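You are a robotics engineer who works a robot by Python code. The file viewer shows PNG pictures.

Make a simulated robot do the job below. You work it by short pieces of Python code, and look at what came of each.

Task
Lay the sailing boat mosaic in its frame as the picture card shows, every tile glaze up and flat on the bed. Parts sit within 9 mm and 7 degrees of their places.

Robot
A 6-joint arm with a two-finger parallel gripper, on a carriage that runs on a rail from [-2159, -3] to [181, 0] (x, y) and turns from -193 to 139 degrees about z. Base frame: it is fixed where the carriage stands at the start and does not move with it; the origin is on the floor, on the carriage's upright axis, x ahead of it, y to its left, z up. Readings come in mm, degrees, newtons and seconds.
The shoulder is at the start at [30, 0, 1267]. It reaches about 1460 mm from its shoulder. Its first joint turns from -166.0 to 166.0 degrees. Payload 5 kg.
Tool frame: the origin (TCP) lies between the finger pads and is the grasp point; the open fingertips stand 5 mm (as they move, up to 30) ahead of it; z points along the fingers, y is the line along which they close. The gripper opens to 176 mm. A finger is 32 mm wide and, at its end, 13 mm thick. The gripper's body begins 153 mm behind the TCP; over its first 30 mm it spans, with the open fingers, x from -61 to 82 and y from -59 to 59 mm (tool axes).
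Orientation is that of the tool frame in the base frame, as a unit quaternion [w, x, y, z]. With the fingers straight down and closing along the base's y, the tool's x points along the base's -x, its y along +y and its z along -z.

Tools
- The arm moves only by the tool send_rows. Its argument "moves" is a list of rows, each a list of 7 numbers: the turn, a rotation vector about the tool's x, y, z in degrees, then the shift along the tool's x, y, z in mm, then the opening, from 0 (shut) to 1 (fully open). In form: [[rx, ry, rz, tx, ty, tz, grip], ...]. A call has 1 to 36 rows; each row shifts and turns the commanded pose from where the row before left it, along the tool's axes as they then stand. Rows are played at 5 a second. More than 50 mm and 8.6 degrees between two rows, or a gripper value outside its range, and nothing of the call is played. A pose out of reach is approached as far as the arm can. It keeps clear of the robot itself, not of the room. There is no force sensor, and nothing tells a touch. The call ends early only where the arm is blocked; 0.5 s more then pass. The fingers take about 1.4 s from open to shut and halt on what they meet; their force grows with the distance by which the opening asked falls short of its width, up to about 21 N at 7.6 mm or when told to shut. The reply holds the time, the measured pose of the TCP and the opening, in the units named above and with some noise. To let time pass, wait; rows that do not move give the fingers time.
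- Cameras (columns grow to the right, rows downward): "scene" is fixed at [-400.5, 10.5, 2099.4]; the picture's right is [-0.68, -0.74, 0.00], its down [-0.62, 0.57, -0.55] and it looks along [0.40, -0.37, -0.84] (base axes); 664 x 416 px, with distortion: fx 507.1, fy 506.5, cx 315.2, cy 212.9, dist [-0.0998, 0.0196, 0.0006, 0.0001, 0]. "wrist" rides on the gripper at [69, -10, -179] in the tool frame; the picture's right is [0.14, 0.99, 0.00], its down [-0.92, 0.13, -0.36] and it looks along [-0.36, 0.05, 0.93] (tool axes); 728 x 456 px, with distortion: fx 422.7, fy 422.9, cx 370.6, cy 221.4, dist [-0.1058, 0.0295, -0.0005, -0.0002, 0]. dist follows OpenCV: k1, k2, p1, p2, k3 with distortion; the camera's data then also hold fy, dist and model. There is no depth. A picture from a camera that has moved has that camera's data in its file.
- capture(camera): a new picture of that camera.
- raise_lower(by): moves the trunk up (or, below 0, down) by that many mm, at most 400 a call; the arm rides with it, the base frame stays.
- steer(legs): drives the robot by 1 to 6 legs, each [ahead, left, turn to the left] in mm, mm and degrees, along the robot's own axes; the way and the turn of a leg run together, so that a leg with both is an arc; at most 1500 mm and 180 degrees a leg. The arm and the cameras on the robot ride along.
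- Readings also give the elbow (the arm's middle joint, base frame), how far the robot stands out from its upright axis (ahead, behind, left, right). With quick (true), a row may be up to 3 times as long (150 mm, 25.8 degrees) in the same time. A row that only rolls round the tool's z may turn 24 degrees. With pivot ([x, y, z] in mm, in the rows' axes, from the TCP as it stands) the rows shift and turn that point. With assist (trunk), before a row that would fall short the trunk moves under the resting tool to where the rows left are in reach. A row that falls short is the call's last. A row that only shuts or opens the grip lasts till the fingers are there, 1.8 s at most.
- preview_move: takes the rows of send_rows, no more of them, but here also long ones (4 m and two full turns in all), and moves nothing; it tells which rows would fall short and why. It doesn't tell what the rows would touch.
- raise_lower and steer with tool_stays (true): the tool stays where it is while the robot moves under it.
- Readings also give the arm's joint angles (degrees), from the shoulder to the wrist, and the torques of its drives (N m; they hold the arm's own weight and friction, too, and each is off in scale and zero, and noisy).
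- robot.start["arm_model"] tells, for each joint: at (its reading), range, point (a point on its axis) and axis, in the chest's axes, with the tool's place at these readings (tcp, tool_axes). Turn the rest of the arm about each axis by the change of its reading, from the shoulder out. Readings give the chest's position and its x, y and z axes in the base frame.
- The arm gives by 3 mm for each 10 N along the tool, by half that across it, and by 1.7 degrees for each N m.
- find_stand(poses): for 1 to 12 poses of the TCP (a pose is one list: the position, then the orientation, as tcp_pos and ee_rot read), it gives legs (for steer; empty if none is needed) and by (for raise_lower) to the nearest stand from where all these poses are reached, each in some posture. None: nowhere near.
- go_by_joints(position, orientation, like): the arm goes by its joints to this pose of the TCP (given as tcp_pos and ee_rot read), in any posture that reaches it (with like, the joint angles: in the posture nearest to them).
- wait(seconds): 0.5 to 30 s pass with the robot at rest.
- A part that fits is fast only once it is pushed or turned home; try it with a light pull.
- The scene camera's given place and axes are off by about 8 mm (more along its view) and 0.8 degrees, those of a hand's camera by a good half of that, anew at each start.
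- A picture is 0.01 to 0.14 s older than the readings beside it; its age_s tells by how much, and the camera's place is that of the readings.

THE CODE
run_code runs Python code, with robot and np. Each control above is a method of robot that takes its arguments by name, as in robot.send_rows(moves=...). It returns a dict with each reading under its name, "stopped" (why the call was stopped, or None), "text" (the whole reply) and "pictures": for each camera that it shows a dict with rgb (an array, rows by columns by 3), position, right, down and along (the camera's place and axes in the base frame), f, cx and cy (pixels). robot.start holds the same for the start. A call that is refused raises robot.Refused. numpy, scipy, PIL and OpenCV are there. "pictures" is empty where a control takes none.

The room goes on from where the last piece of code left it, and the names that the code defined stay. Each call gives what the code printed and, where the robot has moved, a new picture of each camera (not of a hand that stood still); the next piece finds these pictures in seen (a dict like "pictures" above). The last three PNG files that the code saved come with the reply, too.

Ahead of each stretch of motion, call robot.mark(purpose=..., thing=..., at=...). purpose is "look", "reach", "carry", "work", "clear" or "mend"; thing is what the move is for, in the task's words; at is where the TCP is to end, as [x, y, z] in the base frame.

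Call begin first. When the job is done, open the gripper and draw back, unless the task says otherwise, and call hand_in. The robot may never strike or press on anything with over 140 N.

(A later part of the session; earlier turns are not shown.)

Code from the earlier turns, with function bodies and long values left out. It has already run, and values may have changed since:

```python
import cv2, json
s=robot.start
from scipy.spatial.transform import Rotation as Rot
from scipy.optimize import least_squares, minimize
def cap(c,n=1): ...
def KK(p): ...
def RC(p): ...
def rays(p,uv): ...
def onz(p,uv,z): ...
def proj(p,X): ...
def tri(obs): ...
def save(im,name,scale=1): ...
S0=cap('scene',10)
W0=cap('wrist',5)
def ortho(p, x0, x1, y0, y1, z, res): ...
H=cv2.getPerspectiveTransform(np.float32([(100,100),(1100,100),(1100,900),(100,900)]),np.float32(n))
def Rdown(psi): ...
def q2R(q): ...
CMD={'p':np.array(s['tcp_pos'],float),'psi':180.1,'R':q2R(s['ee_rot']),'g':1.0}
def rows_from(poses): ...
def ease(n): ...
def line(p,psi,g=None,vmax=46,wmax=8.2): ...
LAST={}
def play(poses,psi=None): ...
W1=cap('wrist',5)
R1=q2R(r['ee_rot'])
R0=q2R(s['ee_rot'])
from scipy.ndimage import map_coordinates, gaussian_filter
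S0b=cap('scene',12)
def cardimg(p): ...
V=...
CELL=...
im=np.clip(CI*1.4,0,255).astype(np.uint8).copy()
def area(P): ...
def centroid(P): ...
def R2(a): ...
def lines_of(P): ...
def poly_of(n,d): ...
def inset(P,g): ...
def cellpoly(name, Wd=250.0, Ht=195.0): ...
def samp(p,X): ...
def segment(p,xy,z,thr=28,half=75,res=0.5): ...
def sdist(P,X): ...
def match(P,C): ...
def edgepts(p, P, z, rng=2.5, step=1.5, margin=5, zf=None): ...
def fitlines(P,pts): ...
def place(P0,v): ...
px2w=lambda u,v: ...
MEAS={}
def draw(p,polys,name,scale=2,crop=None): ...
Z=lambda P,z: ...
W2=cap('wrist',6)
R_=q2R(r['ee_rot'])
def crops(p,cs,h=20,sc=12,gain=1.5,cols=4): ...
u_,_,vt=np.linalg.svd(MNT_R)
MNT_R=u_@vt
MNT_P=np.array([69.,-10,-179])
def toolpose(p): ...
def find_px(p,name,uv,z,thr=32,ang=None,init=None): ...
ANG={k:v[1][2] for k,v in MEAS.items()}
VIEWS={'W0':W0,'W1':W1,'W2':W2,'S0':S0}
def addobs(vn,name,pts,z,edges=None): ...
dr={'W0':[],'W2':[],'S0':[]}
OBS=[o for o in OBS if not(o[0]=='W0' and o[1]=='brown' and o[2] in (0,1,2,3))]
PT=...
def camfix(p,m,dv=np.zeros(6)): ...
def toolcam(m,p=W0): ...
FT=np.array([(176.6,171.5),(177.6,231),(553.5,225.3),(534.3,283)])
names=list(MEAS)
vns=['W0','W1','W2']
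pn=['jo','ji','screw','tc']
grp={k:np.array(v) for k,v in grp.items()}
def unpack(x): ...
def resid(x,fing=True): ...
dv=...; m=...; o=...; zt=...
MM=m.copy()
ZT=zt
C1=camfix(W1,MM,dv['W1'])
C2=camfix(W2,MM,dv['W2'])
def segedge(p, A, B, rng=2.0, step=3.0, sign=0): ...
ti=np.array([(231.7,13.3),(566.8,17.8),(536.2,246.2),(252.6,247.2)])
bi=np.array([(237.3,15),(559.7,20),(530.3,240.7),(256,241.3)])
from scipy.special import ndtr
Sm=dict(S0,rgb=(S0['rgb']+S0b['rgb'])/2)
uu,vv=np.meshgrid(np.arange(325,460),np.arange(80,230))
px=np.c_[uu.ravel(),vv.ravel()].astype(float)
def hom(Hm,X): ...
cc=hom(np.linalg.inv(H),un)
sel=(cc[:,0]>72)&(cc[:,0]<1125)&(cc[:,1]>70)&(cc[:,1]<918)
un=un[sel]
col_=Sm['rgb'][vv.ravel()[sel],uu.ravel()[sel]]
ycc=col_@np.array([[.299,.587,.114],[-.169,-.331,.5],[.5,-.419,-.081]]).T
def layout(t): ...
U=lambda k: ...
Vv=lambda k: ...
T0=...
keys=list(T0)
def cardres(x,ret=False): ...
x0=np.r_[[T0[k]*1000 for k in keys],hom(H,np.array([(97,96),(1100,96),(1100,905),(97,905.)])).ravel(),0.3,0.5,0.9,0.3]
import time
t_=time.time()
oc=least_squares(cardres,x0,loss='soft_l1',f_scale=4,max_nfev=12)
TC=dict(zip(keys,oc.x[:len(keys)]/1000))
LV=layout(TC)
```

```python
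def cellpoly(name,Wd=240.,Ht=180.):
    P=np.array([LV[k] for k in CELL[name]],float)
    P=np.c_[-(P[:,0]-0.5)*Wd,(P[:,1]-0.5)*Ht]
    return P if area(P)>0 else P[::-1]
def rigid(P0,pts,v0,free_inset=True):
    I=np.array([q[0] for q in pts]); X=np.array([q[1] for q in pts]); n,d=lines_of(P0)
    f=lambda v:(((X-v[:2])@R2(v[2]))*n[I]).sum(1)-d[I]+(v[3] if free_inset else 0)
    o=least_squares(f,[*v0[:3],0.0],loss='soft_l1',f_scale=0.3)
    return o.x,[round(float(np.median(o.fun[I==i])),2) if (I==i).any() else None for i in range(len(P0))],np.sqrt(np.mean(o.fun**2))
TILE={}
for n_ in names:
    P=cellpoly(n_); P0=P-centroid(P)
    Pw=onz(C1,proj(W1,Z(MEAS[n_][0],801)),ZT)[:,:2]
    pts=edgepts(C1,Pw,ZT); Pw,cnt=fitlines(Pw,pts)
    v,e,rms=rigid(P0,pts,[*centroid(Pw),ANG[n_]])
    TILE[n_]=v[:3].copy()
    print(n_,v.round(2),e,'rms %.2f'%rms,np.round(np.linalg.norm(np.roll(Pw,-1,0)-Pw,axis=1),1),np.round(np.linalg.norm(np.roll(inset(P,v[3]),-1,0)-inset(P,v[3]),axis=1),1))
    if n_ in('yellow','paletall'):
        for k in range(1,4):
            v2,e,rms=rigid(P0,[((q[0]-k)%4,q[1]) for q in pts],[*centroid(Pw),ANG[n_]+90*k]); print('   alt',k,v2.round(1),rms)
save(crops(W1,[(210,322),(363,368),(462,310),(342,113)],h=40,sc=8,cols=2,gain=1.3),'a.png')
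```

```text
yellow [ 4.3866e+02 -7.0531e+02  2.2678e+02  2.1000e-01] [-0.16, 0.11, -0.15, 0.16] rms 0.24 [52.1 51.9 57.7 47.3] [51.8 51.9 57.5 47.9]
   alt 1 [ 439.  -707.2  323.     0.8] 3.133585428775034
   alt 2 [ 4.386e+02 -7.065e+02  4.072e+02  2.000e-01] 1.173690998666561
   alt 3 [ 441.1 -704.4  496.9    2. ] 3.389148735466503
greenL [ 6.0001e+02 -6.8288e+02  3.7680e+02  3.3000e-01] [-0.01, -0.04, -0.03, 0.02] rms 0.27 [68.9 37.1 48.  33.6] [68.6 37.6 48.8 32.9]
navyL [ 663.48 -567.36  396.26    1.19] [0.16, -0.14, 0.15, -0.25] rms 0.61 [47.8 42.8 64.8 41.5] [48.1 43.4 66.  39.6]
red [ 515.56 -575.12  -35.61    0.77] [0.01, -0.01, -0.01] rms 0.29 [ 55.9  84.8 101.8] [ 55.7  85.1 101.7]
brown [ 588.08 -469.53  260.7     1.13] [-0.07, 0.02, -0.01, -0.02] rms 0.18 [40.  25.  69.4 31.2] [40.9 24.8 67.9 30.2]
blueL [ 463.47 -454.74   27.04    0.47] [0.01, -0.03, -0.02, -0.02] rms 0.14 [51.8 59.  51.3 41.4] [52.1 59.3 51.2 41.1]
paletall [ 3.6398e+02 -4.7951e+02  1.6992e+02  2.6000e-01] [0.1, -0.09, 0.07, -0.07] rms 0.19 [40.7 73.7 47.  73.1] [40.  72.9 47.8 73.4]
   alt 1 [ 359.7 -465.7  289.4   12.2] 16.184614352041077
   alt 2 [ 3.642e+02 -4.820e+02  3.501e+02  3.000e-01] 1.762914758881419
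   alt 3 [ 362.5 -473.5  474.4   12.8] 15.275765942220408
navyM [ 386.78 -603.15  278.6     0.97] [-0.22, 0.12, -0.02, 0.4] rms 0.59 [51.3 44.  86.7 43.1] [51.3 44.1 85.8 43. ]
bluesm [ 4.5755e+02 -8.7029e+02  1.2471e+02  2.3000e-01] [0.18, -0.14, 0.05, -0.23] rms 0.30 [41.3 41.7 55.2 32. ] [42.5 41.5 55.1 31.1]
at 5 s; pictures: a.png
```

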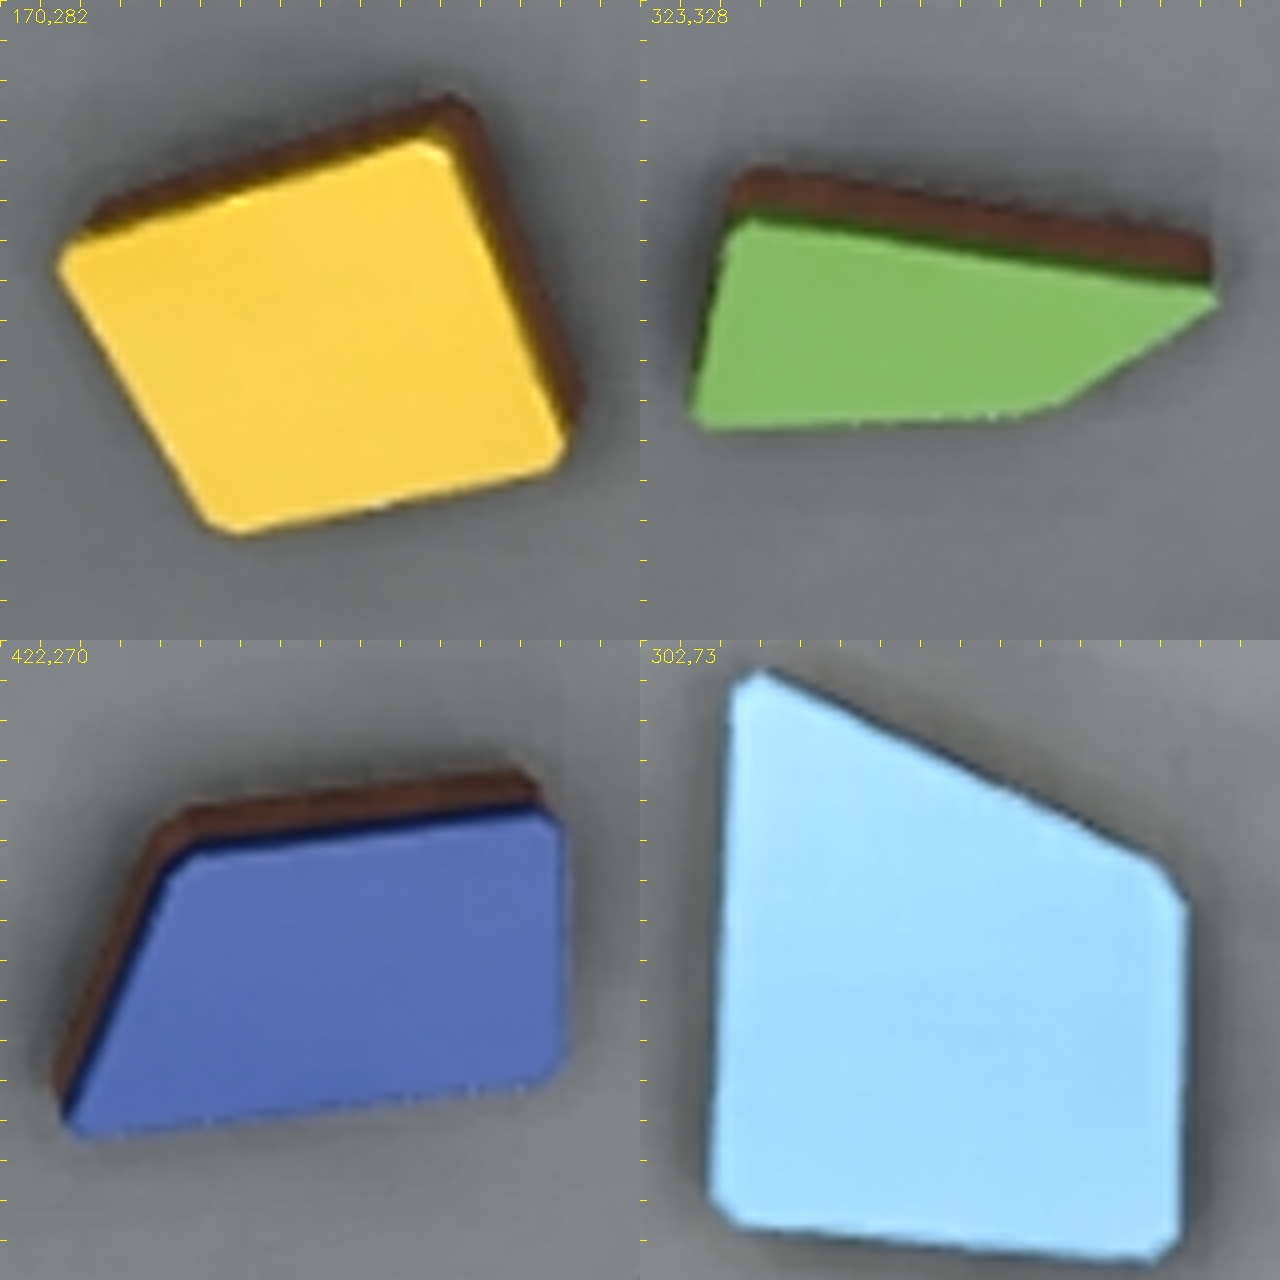

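```python
G0=0.8
SH={n_:inset(cellpoly(n_)-centroid(cellpoly(n_)),G0) for n_ in CELL}   # tile outlines about the cell centroid
HOME={n_:centroid(cellpoly(n_)) for n_ in CELL}
# tile thickness from W1 (greenL long side): bottom edge pixels
Pg=place(SH['greenL'],TILE['greenL'])
for nm,i in (('greenL',0),('navyL',0),('yellow',0),('yellow',1)):
    Pg=place(SH[nm],TILE[nm]); n,d=lines_of(Pg); a,b=Pg[i],Pg[(i+1)%4]; a,b=a+(b-a)*0.2,a+(b-a)*0.8
    px=segedge(C1,[*a,ZT-12],[*b,ZT-12],rng=1.5,step=2); D=rays(C1,px); o_=C1['position']
    tt=(d[i]-n[i]@o_[:2])/(D[:,:2]@n[i]); print(nm,i,len(px),np.median(ZT-(o_[2]+tt*D[:,2])).round(2))
def scenecam(d):
    R=Rot.from_rotvec(np.radians(d[3:])).as_matrix()@RC(Sm)
    return dict(Sm,position=Sm['position']+d[:3],right=R[:,0],down=R[:,1],along=R[:,2])
spx=lambda u,v:(u/3+150-1/3,v/3+60-1/3)
SPX=dict(navyL=spx(223,219),greenL=spx(335,198),brown=spx(197,303),red=spx(310,291),yellow=spx(443,266),bluesm=spx(537,185),navyM=spx(406,344),black=spx(494,346),blueL=spx(253,378),paletall=spx(330,420),
 bluetri=spx(908,447),orange=spx(987,517),palesm=spx(916,549),greenD=spx(746,575),tealM=spx(865,615),cream=spx(1042,624),paletop=spx(735,677),blueR=spx(925,759),tealR=spx(760,828),white=spx(815,890))
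cen={}
for n_,uv in SPX.items():
    if n_=='black': continue
    C,col=segment(Sm,onz(Sm,[uv],ZT)[0,:2],ZT,thr=30 if n_ not in('brown','tealM','tealR') else 20); cen[n_]=proj(Sm,[[*centroid(C),ZT]])[0]
X3=[[*centroid(place(SH[n_],TILE[n_])),ZT] for n_ in names]; U2=[cen[n_] for n_ in names]
for n_,uv in (('palesm',(96,389)),('orange',(96,438))):
    C,col=segment(C2,onz(C2,[uv],ZT)[0,:2],ZT,thr=32); X3.append([*centroid(C),ZT]); U2.append(cen[n_])
X3+=[[*q[:2],840] for q in onz(C2,ti,840)]; U2+=[spx(531,641),spx(361,480),spx(492,381),spx(662,528)]
X3=np.array(X3);U2=np.array(U2)
o=least_squares(lambda d:np.r_[(proj(scenecam(d),X3)-U2).ravel()/0.4,d[:3]/8,d[3:]/0.6],np.zeros(6),loss='soft_l1'); print(o.x.round(2),(proj(scenecam(o.x),X3)-U2).round(1).tolist())
DS=o.x; CS=scenecam(DS)
for n_,uv in SPX.items():
    if n_ in TILE or n_=='black': continue
    C,col=segment(CS,onz(CS,[uv],ZT)[0,:2],ZT,thr=30 if n_ not in('tealM','tealR') else 20); b,alt=match(cellpoly(n_),C)
    v=b[1]
    for it in range(2): v,e,rms=rigid(SH[n_],edgepts(CS,place(SH[n_],v),ZT,rng=3.5),v)
    TILE[n_]=v[:3]; print(n_,v.round(1),'rms %.2f alt %.2f'%(b[0],alt[0]),alt[1][2].round())
o_=ortho(CS,-400,760,-1000,-360,ZT,0.8); im=np.ascontiguousarray(np.clip(o_*1.3,0,255).astype(np.uint8))
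for n_,v in TILE.items():
    P=place(SH[n_],v); cv2.polylines(im,[np.int32(np.c_[(760-P[:,0])/0.8,(P[:,1]+1000)/0.8]*16)],True,(255,0,255),1,cv2.LINE_AA,4)
save(im,'a.png')
```

```text
greenL 0 20 12.81
navyL 0 15 12.05
Traceback (most recent call last):
  File "code15", line 9, in <module>
    px=segedge(C1,[*a,ZT-12],[*b,ZT-12],rng=1.5,step=2); D=rays(C1,px); o_=C1['position']
                                                           ~~~~^^^^^^^
  File "code2", line 16, in rays
    n=cv2.undistortPointsIter(uv,KK(p),np.array(p['dist']),None,None,(3,50,1e-9)).reshape(-1,2)
      ~~~~~~~~~~~~~~~~~~~~~~~^^^^^^^^^^^^^^^^^^^^^^^^^^^^^^^^^^^^^^^^^^^^^^^^^^^^
cv2.error: OpenCV(4.12.0) /io/opencv/modules/calib3d/src/undistort.dispatch.cpp:347: error: (-215:Assertion failed) CV_IS_MAT(_src) && CV_IS_MAT(_dst) && (_src->rows == 1 || _src->cols == 1) && (_dst->rows == 1 || _dst->cols == 1) && _src->cols + _src->rows - 1 == _dst->rows + _dst->cols - 1 && (CV_MAT_TYPE(_src->type) == CV_32FC2 || CV_MAT_TYPE(_src->type) == CV_64FC2) && (CV_MAT_TYPE(_dst->type) == CV_32FC2 || CV_MAT_TYPE(_dst->type) == CV_64FC2) in function 'cvUndistortPointsInternal'
at 5 s; pictures: none, as the robot has not moved
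```

```python
def scenecam(d):
    R=Rot.from_rotvec(np.radians(d[3:])).as_matrix()@RC(Sm)
    return dict(Sm,position=Sm['position']+d[:3],right=R[:,0],down=R[:,1],along=R[:,2])
spx=lambda u,v:(u/3+150-1/3,v/3+60-1/3)
SPX=dict(navyL=spx(223,219),greenL=spx(335,198),brown=spx(197,303),red=spx(310,291),yellow=spx(443,266),bluesm=spx(537,185),navyM=spx(406,344),black=spx(494,346),blueL=spx(253,378),paletall=spx(330,420),
 bluetri=spx(908,447),orange=spx(987,517),palesm=spx(916,549),greenD=spx(746,575),tealM=spx(865,615),cream=spx(1042,624),paletop=spx(735,677),blueR=spx(925,759),tealR=spx(760,828),white=spx(815,890))
cen={}
for n_,uv in SPX.items():
    if n_=='black': continue
    C,col=segment(Sm,onz(Sm,[uv],ZT)[0,:2],ZT,thr=30 if n_ not in('brown','tealM','tealR') else 20); cen[n_]=proj(Sm,[[*centroid(C),ZT]])[0]
X3=[[*centroid(place(SH[n_],TILE[n_])),ZT] for n_ in names]; U2=[cen[n_] for n_ in names]
for n_,uv in (('palesm',(96,389)),('orange',(96,438))):
    C,col=segment(C2,onz(C2,[uv],ZT)[0,:2],ZT,thr=32); X3.append([*centroid(C),ZT]); U2.append(cen[n_])
X3+=[[*q[:2],840] for q in onz(C2,ti,840)]; U2+=[spx(531,641),spx(361,480),spx(492,381),spx(662,528)]
X3=np.array(X3);U2=np.array(U2)
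o=least_squares(lambda d:np.r_[(proj(scenecam(d),X3)-U2).ravel()/0.4,d[:3]/8,d[3:]/0.6],np.zeros(6),loss='soft_l1'); print(o.x.round(2),(proj(scenecam(o.x),X3)-U2).round(1).tolist())
DS=o.x; CS=scenecam(DS)
np.set_printoptions(suppress=True,linewidth=200)
for n_,uv in SPX.items():
    if n_ in TILE or n_=='black': continue
    C,col=segment(CS,onz(CS,[uv],ZT)[0,:2],ZT,thr=30 if n_ not in('tealM','tealR') else 20); b,alt=match(cellpoly(n_),C)
    v=b[1]
    for it in range(2): v,e,rms=rigid(SH[n_],edgepts(CS,place(SH[n_],v),ZT,rng=3.5),v)
    TILE[n_]=v[:3]; print(n_,v.round(1),'rms %.2f alt %.2f'%(b[0],alt[0]),alt[1][2].round())
o_=ortho(CS,-400,760,-1000,-360,ZT,0.8); im=np.ascontiguousarray(np.clip(o_*1.3,0,255).astype(np.uint8))
for n_,v in TILE.items():
    P=place(SH[n_],v); cv2.polylines(im,[np.int32(np.c_[(760-P[:,0])/0.8,(P[:,1]+1000)/0.8]*16)],True,(255,0,255),1,cv2.LINE_AA,4)
save(im,'a.png')
```

```text
[ 2.52  7.59 26.1  -0.47  0.43 -0.63] [[0.2, -0.1], [-1.2, -0.1], [0.2, 0.2], [-0.0, -0.3], [0.0, 0.5], [-0.0, 0.1], [0.0, 0.2], [0.0, 0.6], [0.4, -0.2], [0.4, 0.2], [-0.0, 0.2], [-0.6, -0.5], [-0.2, 0.1], [-0.0, -0.4], [0.0, -0.9]]
bluetri [ -65.4 -897.8   81.9   -0.3] rms 0.30 alt 3.88 305.0
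orange [-173.1 -888.8  104.    -0.5] rms 0.40 alt 4.09 253.0
palesm [-149.1 -806.8  219.3   -0.5] rms 0.41 alt 4.35 71.0
greenD [ -49.1 -662.2  114.1   -0. ] rms 0.58 alt 5.64 318.0
tealM [-160.2 -712.4  272.    -0. ] rms 0.46 alt 4.93 91.0
cream [-285.9 -829.8  138.8   -0.7] rms 0.38 alt 2.75 320.0
paletop [-118.  -568.7  289.9   -0. ] rms 0.43 alt 5.21 131.0
blueR [-294.2 -638.1  237.1   -0.8] rms 0.40 alt 4.85 54.0
tealR [-233.5 -476.3   91.3    0.2] rms 0.38 alt 2.91 269.0
white [-302.9 -468.7   95.    -0.6] rms 0.67 alt 3.90 285.0
at 5 s; pictures: a.png
```

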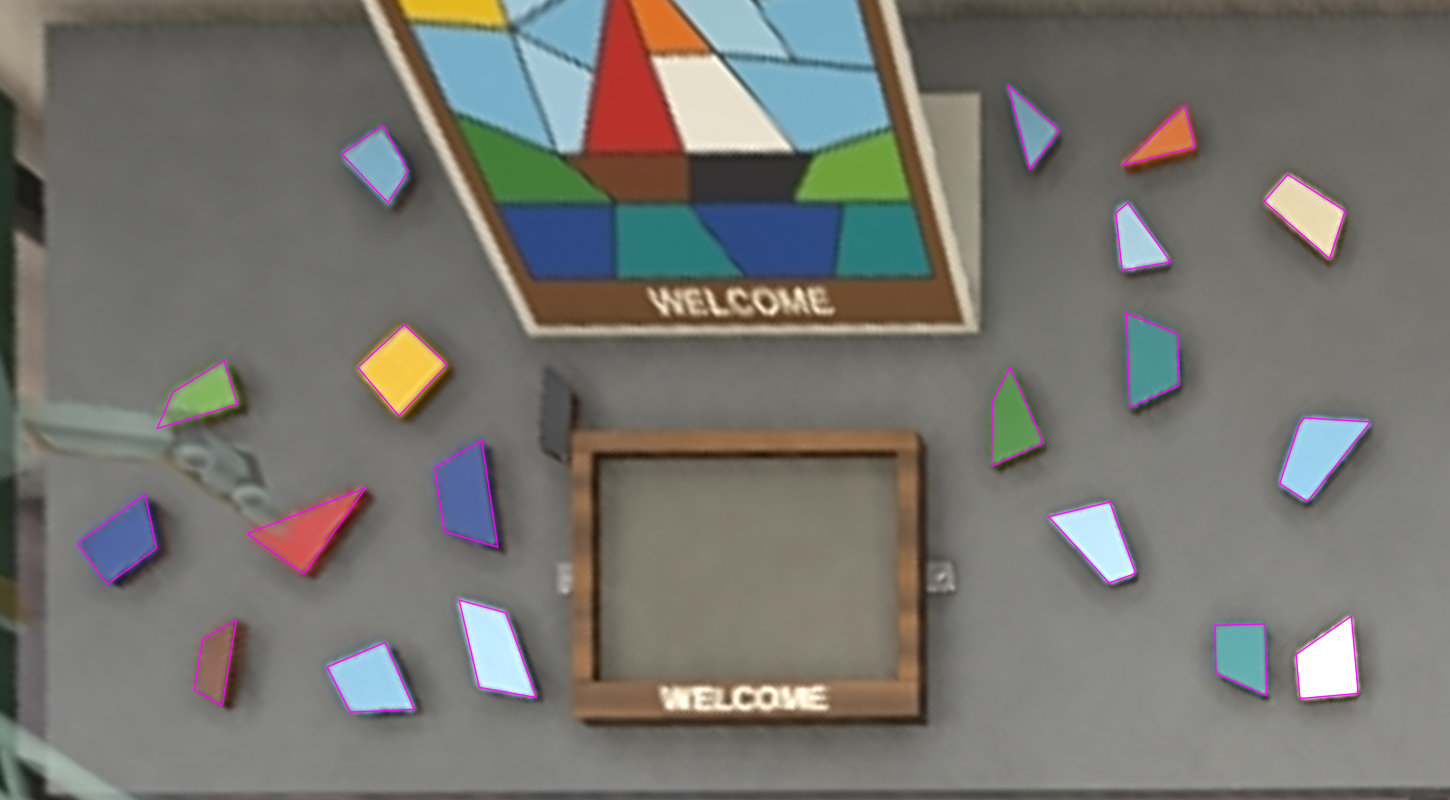

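```python
ZTAB=ZT-12
cb=onz(CS,[np.array([103,645])/7+[310,70]-0.43,np.array([690,1125])/7+[310,70]-0.43],ZTAB+1); print(cb, onz(C2,[(570.5,332),(208,334.5)],ZTAB+3))
for b,uv in zip(cb,[np.array([372,78])/7+[310,70]-0.43,np.array([1047,540])/7+[310,70]-0.43]):
    d=rays(CS,[uv])[0]; t=(b[0]-CS['position'][0])/d[0]; print('top',CS['position']+t*d)
print('base back',onz(CS,[np.array([965,878])/7+[310,70]-0.43],ZTAB))
print('table back',onz(CS,[(302,69.5),(563.5,263)],ZTAB))
# wall: top inner edge in the picture, on the plane y=-1010
for uv in [(230,0),(400,100),(660,265)]:
    d=rays(CS,[uv])[0]; t=(-1020-CS['position'][1])/d[1]; print('wall',CS['position']+t*d)
C,col=segment(CS,(314,-668),ZT,thr=14); b,alt=match(cellpoly('black'),C); print('black',b,alt); TILE['black']=b[1][:3]
def chamf(P,c=3.0):
    out=[]
    for i in range(len(P)):
        a,b,d=P[i-1],P[i],P[(i+1)%len(P)]
        out+=[b+(a-b)/np.linalg.norm(a-b)*c,b+(d-b)/np.linalg.norm(d-b)*c]
    return np.array(out)
def grips(n_):
    P=SH[n_]; n,d=lines_of(P); Q=chamf(P); out=[]
    for i in range(len(P)):
        e=np.array([-n[i][1],n[i][0]]); u=Q@e; h=d[i]-Q@n[i]; w=h.max()
        fl=u[h<0.05]; far=u[h>w-0.35]; best=None
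        for c in np.arange(-30,30.1,0.5):
            lo,hi=max(fl.min(),c-15),min(fl.max(),c+15); a,b=max(far.min(),c-15),min(far.max(),c+15)
            if a>b: continue
            marg=min(hi-a,b-lo)   # resistance to turning either way
            inpad=min(c+15-far.min(),far.max()-(c-15))
            sc=min(marg,inpad,13)-0.15*abs(c)
            if best is None or sc>best[0]: best=(sc,c,marg,inpad)
        if best and best[0]>1:
            ctr=e*best[1]+n[i]*(d[i]-w/2)
            out.append(dict(edge=i,w=round(w,1),score=round(best[0],1),off=best[1],marg=round(best[2],1),ctr=ctr.round(2),ang=round(np.degrees(np.arctan2(e[1],e[0]))%180,2),far=(round(far.min(),1),round(far.max(),1))))
    return sorted(out,key=lambda g:-g['score'])
for n_ in CELL:
    print(n_,TILE[n_].round(0))
    for g in grips(n_): print('    ',{k:(float(v) if np.isscalar(v) else np.array(v).tolist()) for k,v in g.items()})
```

```text
[[ 343.15142296 -738.6618682   817.90846548]
 [ -21.34587985 -741.7662738   817.90846548]] [[ 342.8564105  -736.99256337  819.90846548]
 [ -21.67421447 -739.14192588  819.90846548]]
top [ 343.15142296 -889.53795542 1079.0610527 ]
top [ -21.34587985 -884.36278071 1093.20191696]
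base back [[ -20.27663677 -935.09680232  816.90846548]]
table back [[  729.07399992  -990.54006935   816.90846548]
 [ -417.01708281 -1000.17332738   816.90846548]]
wall [ 1207.86344901 -1020.           873.65694212]
wall [  284.4299318  -1020.           956.49952682]
wall [ -597.07881368 -1020.          1028.58070266]
black (np.float64(6.784000652578581), array([ 310.86660527, -667.47796446,  269.25338908,   -2.66363076])) (np.float64(6.869922699645415), array([ 311.79481308, -666.40268784,   88.65029532,   -2.44108102]))
yellow [ 439. -705.  227.]
     {'edge': 1.0, 'w': 55.5, 'score': 4.9, 'off': 9.0, 'marg': 6.3, 'ctr': [0.46, -9.11], 'ang': 83.55, 'far': [17.7, 17.7]}
     {'edge': 2.0, 'w': 50.2, 'score': 4.0, 'off': -11.5, 'marg': 5.7, 'ctr': [-11.5, 1.21], 'ang': 0.0, 'far': [-20.5, -20.5]}
paletop [-118. -569.  290.]
     {'edge': 0.0, 'w': 42.9, 'score': 11.4, 'off': -11.0, 'marg': 13.0, 'ctr': [11.97, -0.15], 'ang': 22.47, 'far': [-13.0, -13.0]}
     {'edge': 3.0, 'w': 62.5, 'score': 9.6, 'off': 0.0, 'marg': 9.6, 'ctr': [-4.23, 0.48], 'ang': 83.55, 'far': [-3.7, -3.7]}
bluetri [ -65. -898.   82.]
     {'edge': 1.0, 'w': 29.2, 'score': 12.6, 'off': 3.0, 'marg': 13.1, 'ctr': [1.06, 5.28], 'ang': 22.47, 'far': [4.9, 4.9]}
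palesm [-149. -807.  219.]
     {'edge': 3.0, 'w': 33.9, 'score': 12.0, 'off': -7.0, 'marg': 13.0, 'ctr': [-4.84, -6.71], 'ang': 86.39, 'far': [-9.0, -9.0]}
     {'edge': 2.0, 'w': 50.9, 'score': 8.2, 'off': 0.0, 'marg': 8.2, 'ctr': [2.49, 4.38], 'ang': 150.38, 'far': [-4.2, -4.2]}
     {'edge': 0.0, 'w': 56.7, 'score': 3.3, 'off': 0.0, 'marg': 3.3, 'ctr': [0.0, 0.25], 'ang': 0.0, 'far': [-8.1, -8.1]}
     {'edge': 1.0, 'w': 37.9, 'score': 1.5, 'off': 3.5, 'marg': 2.0, 'ctr': [2.06, -5.53], 'ang': 56.84, 'far': [16.3, 16.3]}
blueL [ 463. -455.   27.]
     {'edge': 0.0, 'w': 53.5, 'score': 11.8, 'off': 8.0, 'marg': 13.2, 'ctr': [-8.69, 0.24], 'ang': 155.32, 'far': [9.8, 9.8]}
     {'edge': 3.0, 'w': 50.2, 'score': 2.2, 'off': -9.0, 'marg': 3.6, 'ctr': [0.75, -9.0], 'ang': 90.0, 'far': [-20.1, -20.1]}
red [ 516. -575.  -36.]
     {'edge': 2.0, 'w': 44.9, 'score': 11.6, 'off': 9.5, 'marg': 13.2, 'ctr': [-0.74, 11.84], 'ang': 56.78, 'far': [11.3, 11.3]}
orange [-173. -889.  104.]
     {'edge': 1.0, 'w': 28.5, 'score': 11.9, 'off': -7.5, 'marg': 13.1, 'ctr': [0.09, 8.7], 'ang': 119.91, 'far': [-9.4, -9.4]}
white [-303. -469.   95.]
     {'edge': 0.0, 'w': 46.8, 'score': 13.0, 'off': 0.0, 'marg': 22.6, 'ctr': [-0.0, -2.21], 'ang': 0.0, 'far': [-22.0, 7.6]}
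     {'edge': 2.0, 'w': 46.8, 'score': 13.0, 'off': 0.0, 'marg': 22.5, 'ctr': [-0.01, -2.11], 'ang': 179.75, 'far': [-34.0, 21.9]}
     {'edge': 1.0, 'w': 52.5, 'score': 12.7, 'off': -1.5, 'marg': 13.0, 'ctr': [3.19, 3.53], 'ang': 119.44, 'far': [-3.5, -3.5]}
paletall [ 364. -480.  170.]
     {'edge': 3.0, 'w': 40.0, 'score': 10.3, 'off': -18.0, 'marg': 13.0, 'ctr': [7.49, -16.46], 'ang': 119.91, 'far': [-20.0, -20.0]}
cream [-286. -830.  139.]
     {'edge': 2.0, 'w': 36.4, 'score': 10.5, 'off': 16.5, 'marg': 13.2, 'ctr': [16.5, 2.43], 'ang': 0.0, 'far': [18.3, 18.3]}
     {'edge': 3.0, 'w': 62.7, 'score': 7.0, 'off': 0.0, 'marg': 7.0, 'ctr': [-3.24, -1.39], 'ang': 113.22, 'far': [1.0, 1.0]}
bluesm [ 458. -870.  125.]
     {'edge': 3.0, 'w': 50.9, 'score': 10.8, 'off': -4.0, 'marg': 11.4, 'ctr': [-0.13, -4.39], 'ang': 112.84, 'far': [-7.2, -7.2]}
     {'edge': 1.0, 'w': 51.9, 'score': 7.7, 'off': 2.5, 'marg': 8.1, 'ctr': [3.57, -2.5], 'ang': 90.0, 'far': [9.1, 9.1]}
     {'edge': 2.0, 'w': 39.0, 'score': 5.0, 'off': -7.5, 'marg': 6.1, 'ctr': [-7.87, 1.77], 'ang': 8.93, 'far': [-16.1, -16.1]}
     {'edge': 0.0, 'w': 39.3, 'score': 3.0, 'off': 6.5, 'marg': 4.0, 'ctr': [-6.67, -1.32], 'ang': 174.21, 'far': [17.3, 17.3]}
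blueR [-294. -638.  237.]
     {'edge': 3.0, 'w': 43.5, 'score': 11.7, 'off': 8.5, 'marg': 13.3, 'ctr': [8.87, 3.52], 'ang': 174.56, 'far': [10.2, 11.7]}
     {'edge': 4.0, 'w': 65.1, 'score': 1.4, 'off': 0.0, 'marg': 1.4, 'ctr': [-4.7, -2.65], 'ang': 119.44, 'far': [8.9, 8.9]}
greenD [ -49. -662.  114.]
     {'edge': 2.0, 'w': 40.4, 'score': 11.3, 'off': 11.5, 'marg': 13.3, 'ctr': [12.27, -0.83], 'ang': 155.32, 'far': [13.2, 13.2]}
brown [ 588. -470.  261.]
     {'edge': 0.0, 'w': 24.1, 'score': 13.0, 'off': 0.0, 'marg': 29.5, 'ctr': [0.0, 1.11], 'ang': 0.0, 'far': [-34.0, 29.0]}
     {'edge': 2.0, 'w': 24.1, 'score': 13.0, 'off': 0.0, 'marg': 29.5, 'ctr': [0.0, 1.11], 'ang': 0.0, 'far': [-20.9, 14.5]}
     {'edge': 1.0, 'w': 62.9, 'score': 1.3, 'off': 0.0, 'marg': 1.3, 'ctr': [4.36, -1.48], 'ang': 71.3, 'far': [-3.1, -0.5]}
black [ 311. -667.  269.]
     {'edge': 0.0, 'w': 24.1, 'score': 13.0, 'off': 0.0, 'marg': 30.0, 'ctr': [0.0, 0.43], 'ang': 0.0, 'far': [-25.1, 38.8]}
     {'edge': 2.0, 'w': 24.1, 'score': 13.0, 'off': 0.0, 'marg': 30.0, 'ctr': [0.0, 0.43], 'ang': 0.0, 'far': [-18.2, 33.3]}
greenL [ 600. -683.  377.]
     {'edge': 2.0, 'w': 34.5, 'score': 7.2, 'off': -13.5, 'marg': 9.3, 'ctr': [-13.7, -1.01], 'ang': 14.86, 'far': [-19.1, -19.1]}
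navyL [ 663. -567.  396.]
     {'edge': 0.0, 'w': 40.3, 'score': 13.0, 'off': 0.0, 'marg': 30.0, 'ctr': [0.0, 1.12], 'ang': 0.0, 'far': [-26.2, 34.8]}
     {'edge': 2.0, 'w': 40.3, 'score': 13.0, 'off': 0.0, 'marg': 30.0, 'ctr': [0.0, 1.12], 'ang': 0.0, 'far': [-16.5, 26.2]}
     {'edge': 1.0, 'w': 59.8, 'score': 10.9, 'off': 0.0, 'marg': 10.9, 'ctr': [3.05, -1.39], 'ang': 65.59, 'far': [2.5, 2.5]}
tealM [-160. -712.  272.]
     {'edge': 0.0, 'w': 40.3, 'score': 13.0, 'off': 0.0, 'marg': 30.0, 'ctr': [-0.0, -2.07], 'ang': 0.0, 'far': [-17.0, 18.3]}
     {'edge': 2.0, 'w': 40.3, 'score': 13.0, 'off': 0.0, 'marg': 30.0, 'ctr': [0.0, -2.07], 'ang': 0.0, 'far': [-34.3, 35.3]}
     {'edge': 1.0, 'w': 68.1, 'score': 10.5, 'off': 0.0, 'marg': 10.5, 'ctr': [5.64, 2.24], 'ang': 111.63, 'far': [-0.6, -0.6]}
     {'edge': 3.0, 'w': 66.6, 'score': 8.0, 'off': 0.0, 'marg': 8.0, 'ctr': [-5.41, 2.45], 'ang': 65.59, 'far': [-1.0, -1.0]}
navyM [ 387. -603.  279.]
     {'edge': 0.0, 'w': 40.3, 'score': 13.0, 'off': 0.0, 'marg': 30.0, 'ctr': [0.0, 1.79], 'ang': 0.0, 'far': [-39.6, 40.8]}
     {'edge': 2.0, 'w': 40.3, 'score': 13.0, 'off': 0.0, 'marg': 30.0, 'ctr': [0.0, 1.79], 'ang': 0.0, 'far': [-22.0, 23.6]}
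     {'edge': 3.0, 'w': 78.1, 'score': 6.5, 'off': 0.0, 'marg': 6.5, 'ctr': [-5.83, -2.31], 'ang': 111.63, 'far': [1.1, 1.1]}
     {'edge': 1.0, 'w': 76.1, 'score': 3.0, 'off': 0.0, 'marg': 3.0, 'ctr': [5.54, -2.58], 'ang': 65.01, 'far': [-3.4, -3.4]}
tealR [-234. -476.   91.]
     {'edge': 0.0, 'w': 40.3, 'score': 13.0, 'off': 0.0, 'marg': 26.2, 'ctr': [-0.0, -1.38], 'ang': 0.0, 'far': [-11.2, 21.3]}
     {'edge': 2.0, 'w': 40.3, 'score': 13.0, 'off': 0.0, 'marg': 26.2, 'ctr': [0.0, -1.38], 'ang': 0.0, 'far': [-21.3, 30.0]}
     {'edge': 3.0, 'w': 50.7, 'score': 12.7, 'off': 2.0, 'marg': 13.0, 'ctr': [-2.21, 3.24], 'ang': 65.01, 'far': [4.0, 4.0]}
at 5 s; pictures: none, as the robot has not moved
```

```python
def look(n=3):
    p=cap('wrist',n); t,R=toolpose(p); c=camfix(p,MM); c['raw']=p; c['t']=t; c['R']=R
    c['psi']=CMD['psi']+(np.degrees(np.arctan2(R[1,0],R[0,0]))-CMD['psi']+180)%360-180
    return c
def sync():
    c=look(1); CMD['p']=c['t'].copy(); CMD['R']=c['R'].copy(); CMD['psi']=c['psi']; return c
def flow(wps,psi,g=None,vmax=47,wmax=8.3,turn=(0.0,1.0),gat=0.0,Rend=None,nmin=1,rad=45):
    # smooth path from the commanded pose through rounded corners; yaw (and any lean) blend over the span 'turn' of the way
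    P=[CMD['p']]+[np.array(w,float) for w in wps]; pts=[P[0]]
    for i in range(1,len(P)-1):
        a,b,c=P[i-1],P[i],P[i+1]; la,lc=np.linalg.norm(a-b),np.linalg.norm(c-b)
        ra=min(rad,la*0.5); rc=min(rad*1.5,lc*0.5); A=b+(a-b)/la*ra; Cc=b+(c-b)/lc*rc
        pts+=[(1-u)**2*A+2*u*(1-u)*b+u*u*Cc for u in np.linspace(0,1,12)]
    pts.append(P[-1]); pts=np.array(pts); sl=np.r_[0,np.cumsum(np.linalg.norm(np.diff(pts,axis=0),axis=1))]; L=max(sl[-1],1e-6)
    g0=CMD['g']; g=g0 if g is None else g; psi0=CMD['psi']
    tilt0=Rot.from_matrix(Rdown(psi0).T@CMD['R']).as_rotvec()
    tilt1=np.zeros(3) if Rend is None else Rot.from_matrix(Rdown(psi).T@Rend).as_rotvec()
    for n in range(nmin,120):
        e=ease(n); poses=[]
        for u in e:
            k=np.clip((u-turn[0])/(turn[1]-turn[0]),0,1)
            poses.append((np.array([np.interp(u*L,sl,pts[:,j]) for j in range(3)]),Rdown(psi0+(psi-psi0)*k)@Rot.from_rotvec(tilt0+(tilt1-tilt0)*k).as_matrix(),g if u>=gat else g0))
        rw=np.array(rows_from(poses))
        if np.linalg.norm(rw[:,:3],axis=1).max()<=wmax and np.linalg.norm(rw[:,3:6],axis=1).max()<=vmax: return poses
def go(poses,psi):
    r=play(poses,psi); c=look()
    print('   cam tool',c['t'].round(2),'err',(c['t']-CMD['p']).round(2),'rot',np.degrees(Rot.from_matrix(CMD['R'].T@c['R']).as_rotvec()).round(2))
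    c['w']=r['grip_width']; c['r']={k:v for k,v in r.items() if k!='pictures'}; HIST.append(c); return c
HIST=[]
GR={n_:grips(n_)[0] for n_ in CELL}
def grasp_pose(n_,flip):
    g=GR[n_]; v=TILE[n_]; return place(g['ctr'][None],v)[0], g['ang']+v[2]+flip
xy,psi=grasp_pose('navyL',-360); print(xy,psi)
sync()
robot.mark(purpose='reach',thing='dark blue corner tile',at=[*map(float,xy),853.])
c=go(flow([(*xy,910)],psi,g=58/176,gat=0.3),psi)
draw(c,[Z(place(SH[k],TILE[k]),ZT) for k in names if k in('navyL','brown','red','greenL','blueL')],'a.png',2)
```

```text
[ 662.82205909 -566.45463061] 36.259894161109855
t 8.2 cmd [ 662.8 -566.5  910. ] meas [662.4, -569.0, 908.4] rot err [ 0.32 -0.98  0.15] w 57.6 j [41.6, 54.6, 0.0, 91.7, -1.4, 34.2, 103.4]
   cam tool [ 661.39 -570.35  908.03] err [-1.43 -3.89 -1.97] rot [ 0.34 -0.8   0.18]
at 8 s; pictures: scene, wrist, a.png
```

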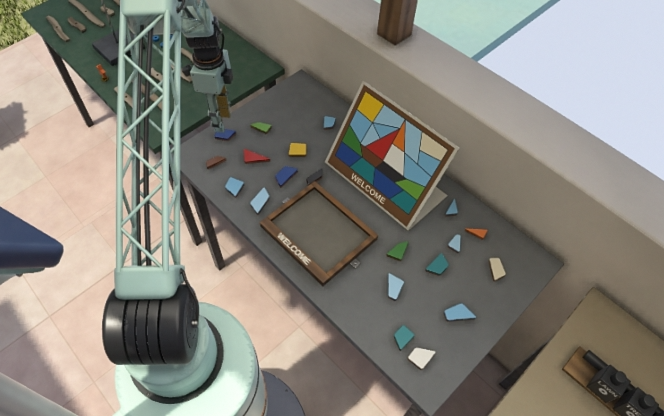

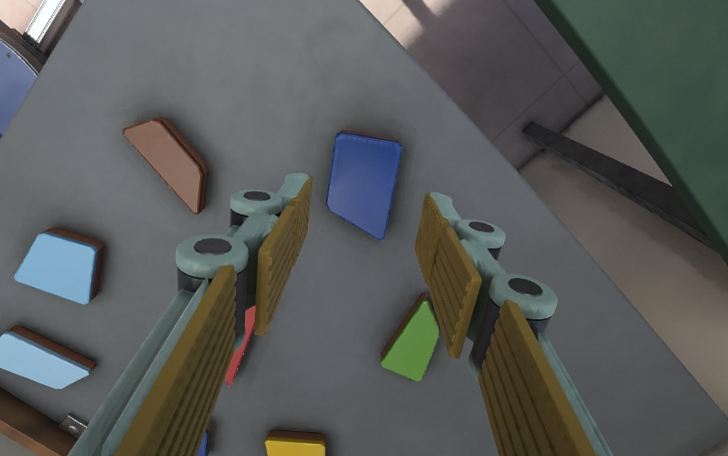

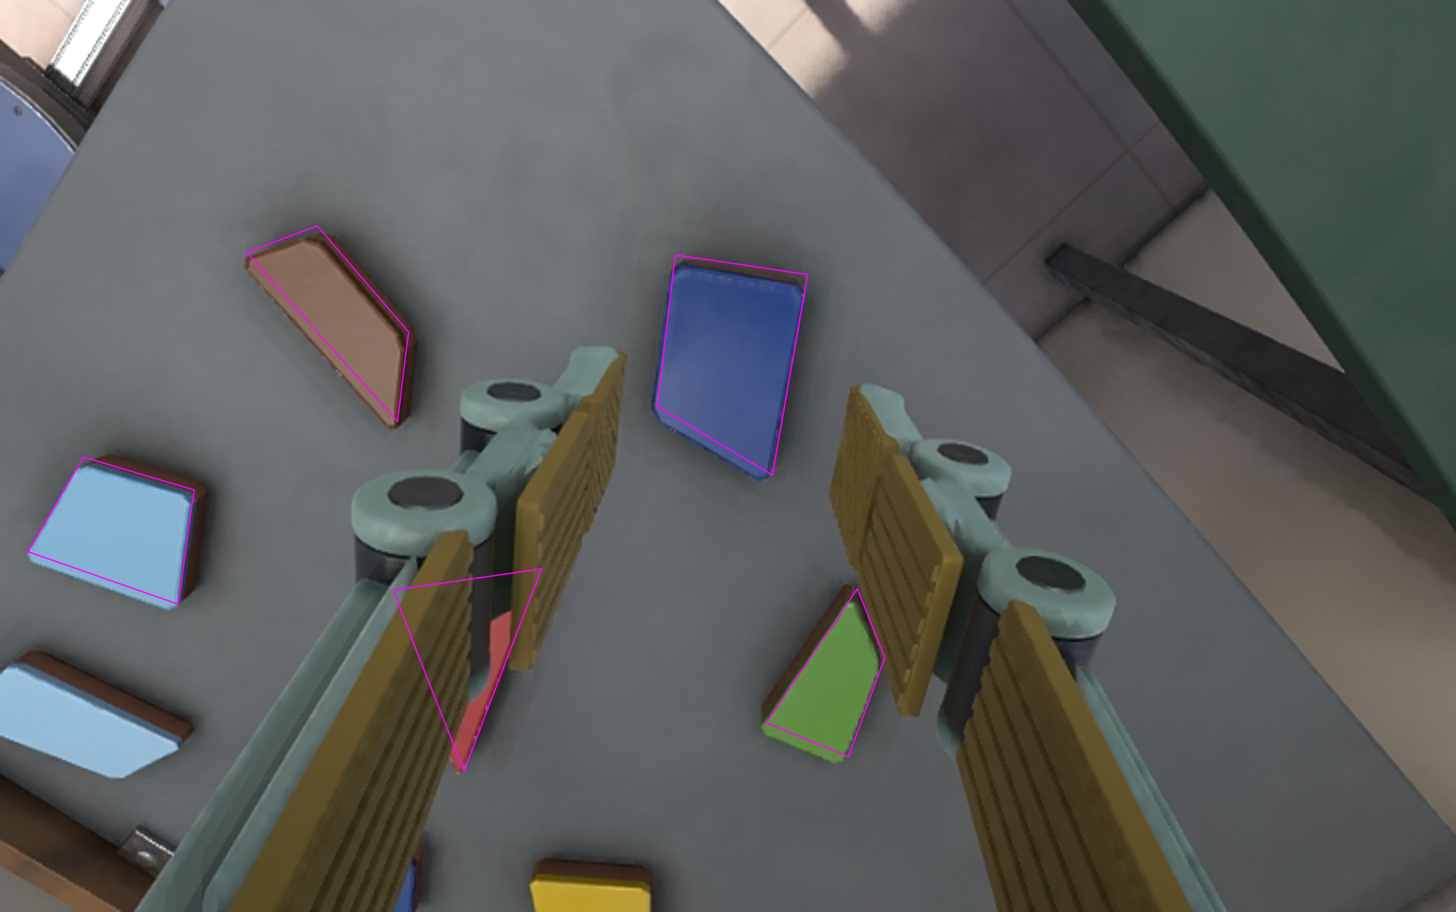

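```python
c3=look(8); W3=c3['raw']
save(crops(W3,[(364,195)],h=75,sc=8,cols=1,gain=1.4),'a.png')
save(crops(W3,[(308,182),(306,228),(428,200),(418,246)],h=16,sc=18,cols=2,gain=1.4),'b.png')
AM=s['arm_model']; CH=np.array([0,0.3,1266.8])
def fk(q):
    p=np.array(AM['tcp'],float); R=np.array(AM['tool_axes'],float).T
    for j in range(6,-1,-1):
        if j==2: continue
        a=np.array(AM['axis'][j]); a/=np.linalg.norm(a); Q=Rot.from_rotvec(a*np.radians(q[j]-AM['at'][j])).as_matrix(); pt=np.array(AM['point'][j])
        p=pt+Q@(p-pt); R=Q@R
    return p+CH,R
def ik(p,R,q0):
    idx=[0,1,3,4,5,6]
    def f(x):
        q=np.zeros(7);q[idx]=x;pp,RR=fk(q);return np.r_[pp-p,300*Rot.from_matrix(R.T@RR).as_rotvec()]
    q=np.zeros(7);q[idx]=least_squares(f,np.array(q0)[idx]).x;return q
J=[[23.3,25.4,0,114.9,0,39.7,-23.3],[45.3,36.9,0,118.6,0.7,24.7,24.3],[79.6,35.9,0,130.7,1.4,13.7,17.2],[41.6,54.6,0,91.7,-1.4,34.2,103.4]]
# commanded poses if the command simply carries on from row to row
def T4(p,R): T=np.eye(4);T[:3,:3]=R;T[:3,3]=p;return T
Ts=T4([631,-259.1,1168.4],Rdown(180)); A0=Ts@np.linalg.inv(T4(s['tcp_pos'],q2R(s['ee_rot'])))
Tc=[Ts,A0@T4([500,-470,1020],Rdown(110)),A0@T4([135,-560,990],Rdown(82))]
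Tc.append(Tc[2]@np.linalg.inv(T4(*toolpose(W2)))@T4([*xy,910],Rdown(psi)))
for Wv,j,T in zip((W0,W1,W2,W3),J,Tc):
    t,R=toolpose(Wv); qm=ik(t,R,j); qc=ik(T[:3,3],T[:3,:3],j)
    print('cam-joints minus read',(qm-j).round(2),' minus cmd',(qm-qc).round(2),'pos',(t-T[:3,3]).round(1),T[:3,2].round(4))
print(LAST['text'])
```

```text
cam-joints minus read [ 0.09 -0.04  0.   -0.11  0.12  0.16 -0.19]  minus cmd [ 0.04 -0.04  0.   -0.07  0.12  0.11 -0.15] pos [ 0.2 -0.2  0.8] [ 0.  0. -1.]
cam-joints minus read [ 0.07 -0.04  0.   -0.04 -0.16  0.12  0.03]  minus cmd [ 0.32  0.02  0.    0.18  0.54  0.03 -0.74] pos [-3.5  0.1 -0.9] [ 0.  0. -1.]
cam-joints minus read [ 0.18 -0.12  0.   -0.3   0.12  0.48 -0.33]  minus cmd [ 0.27  0.14  0.   -0.5   1.52  0.71 -1.75] pos [-0.2 -2.2  0. ] [ 0.  0. -1.]
cam-joints minus read [ 0.23 -0.07  0.    0.02  0.13  0.06 -0.25]  minus cmd [ 0.25  0.27  0.   -0.93 -0.35  1.2   0.21] pos [-1.2 -5.5  0.8] [-0.0053 -0.007  -1.    ]
time: 8.2
tcp_pos: [662.4, -569.0, 908.4]
ee_rot: [0.0, 0.951, 0.31, -0.009]
grip_width: 57.6
joint angles: [41.6, 54.6, 0.0, 91.7, -1.4, 34.2, 103.4]
joint torques: [1.01, -72.23, -1.06, -23.31, 0.01, 1.23, 0.82]
elbow: [445.9, -368.8, 1606.4]
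joints allow a turn about the tool's z of: [70.0, -270.0]
trunk travel left (down, up): [-234.0, 116.0]
robot x, y, heading: [-1.6, 0.7, -0.1]
stands out: [740.0, 2389.0, 279.0, 639.0]
chest position: [-0.2, 0.3, 1266.9]
chest axes: [[1.0, 0.0, 0.0001], [0.0, 1.0, -0.0001], [-0.0001, 0.0001, 1.0]]
at 8 s; pictures: a.png, b.png
```

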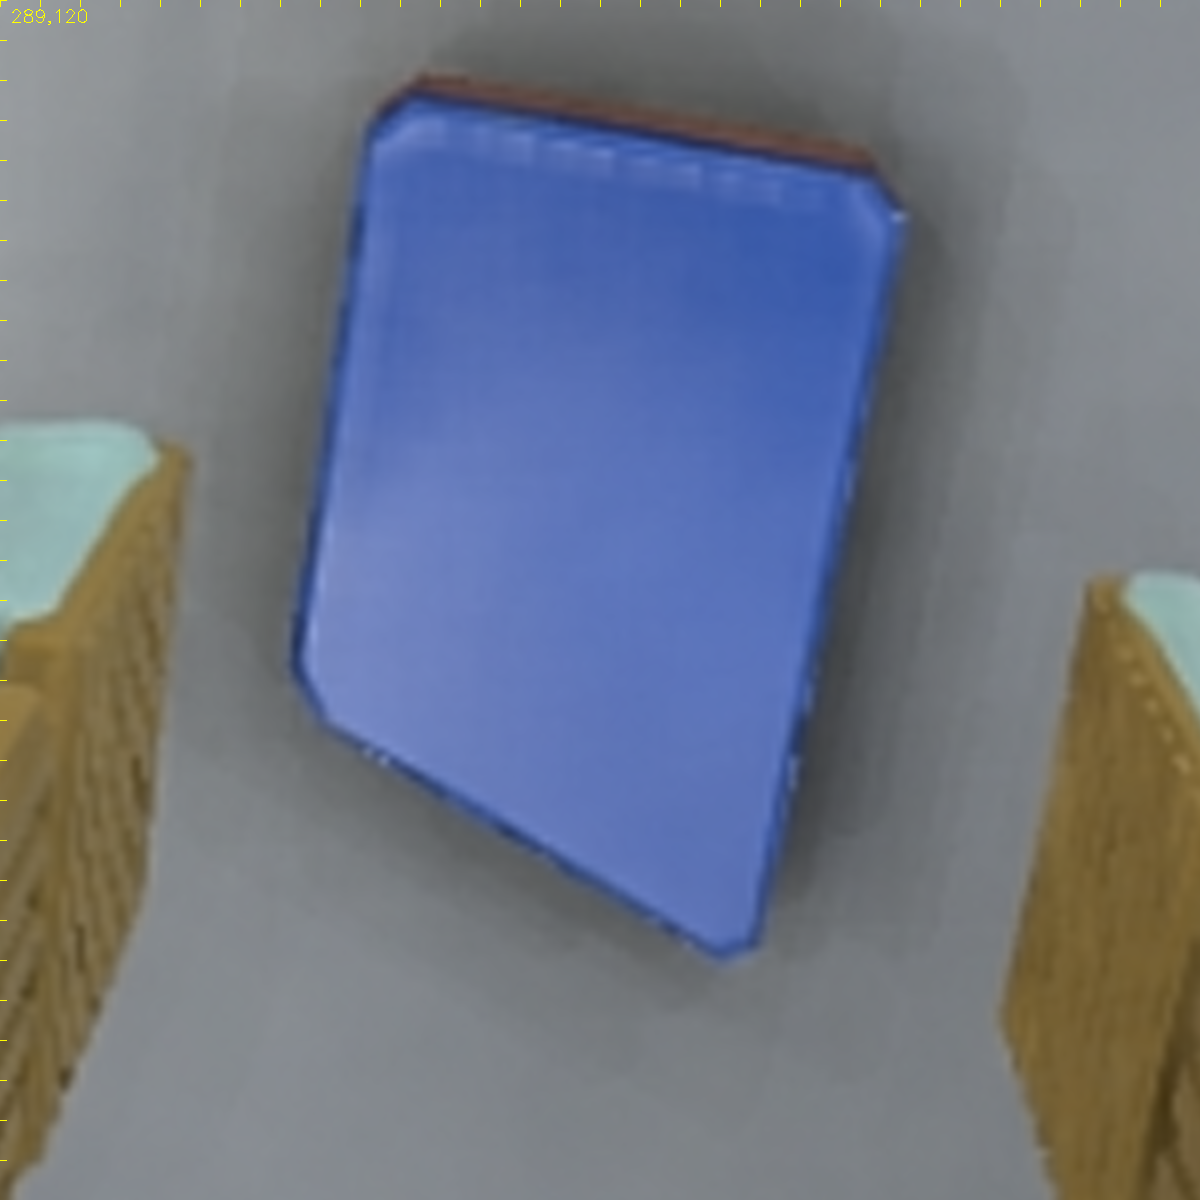

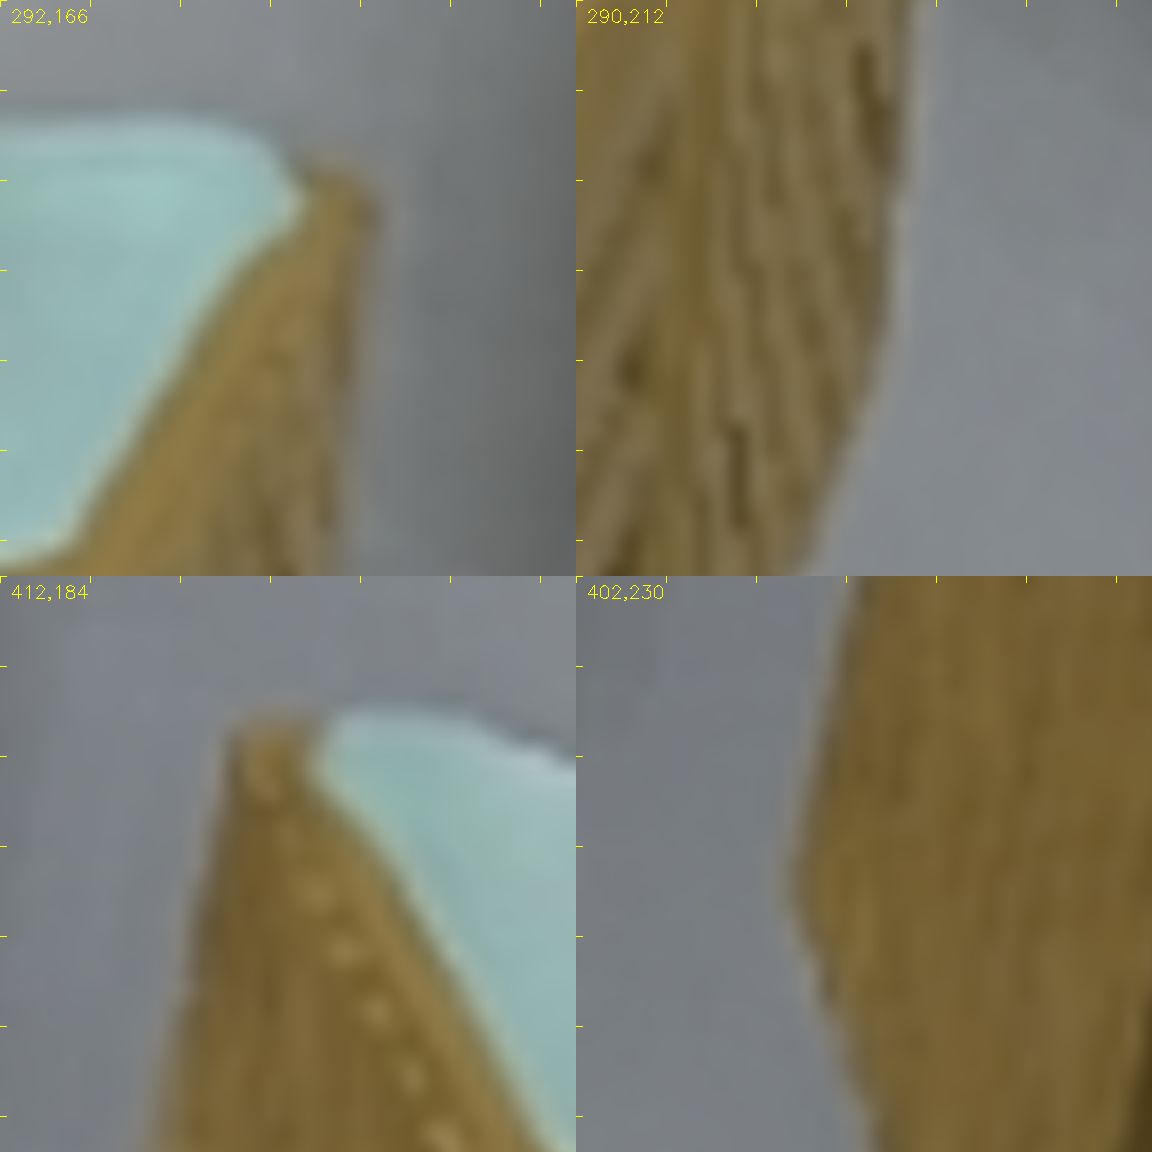

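```python
r=robot.wait(seconds=0.5); print(r['time'],r['tcp_pos'],r['ee_rot'],r['joint angles'],r['grip_width'])
c4=look(8); W4=c4['raw']
print(c3['t'].round(2),c4['t'].round(2),np.degrees(Rot.from_matrix(c3['R'].T@c4['R']).as_rotvec()).round(3))
def shift(a,b,box):
    A=a['rgb'][box[1]:box[3],box[0]:box[2]].mean(2).astype(np.float32);B=b['rgb'][box[1]:box[3],box[0]:box[2]].mean(2).astype(np.float32)
    M=np.eye(2,3,dtype=np.float32); cv2.findTransformECC(A,B,M,cv2.MOTION_TRANSLATION); return M[:,2]
print('image shift',shift(W3,W4,(322,120,412,245)),shift(W3,W4,(5,220,110,400)), 'predicted',proj(c4,[[*TILE['navyL'][:2],ZT]])-proj(c3,[[*TILE['navyL'][:2],ZT]]))
```

```text
8.7 [662.3, -569.3, 907.6] [0.002, 0.951, 0.31, -0.004] [41.8, 54.4, 0.0, 92.3, -0.9, 33.4, 102.7] 57.6
[ 661.39 -570.35  908.03] [ 661.89 -570.22  908.98] [-0.39   0.412 -0.167]
image shift [-1.1840727   0.03400828] [-4.1328487  2.8420482] predicted [[-1.35560485  1.00015163]]
at 9 s; pictures: scene, wrist
```

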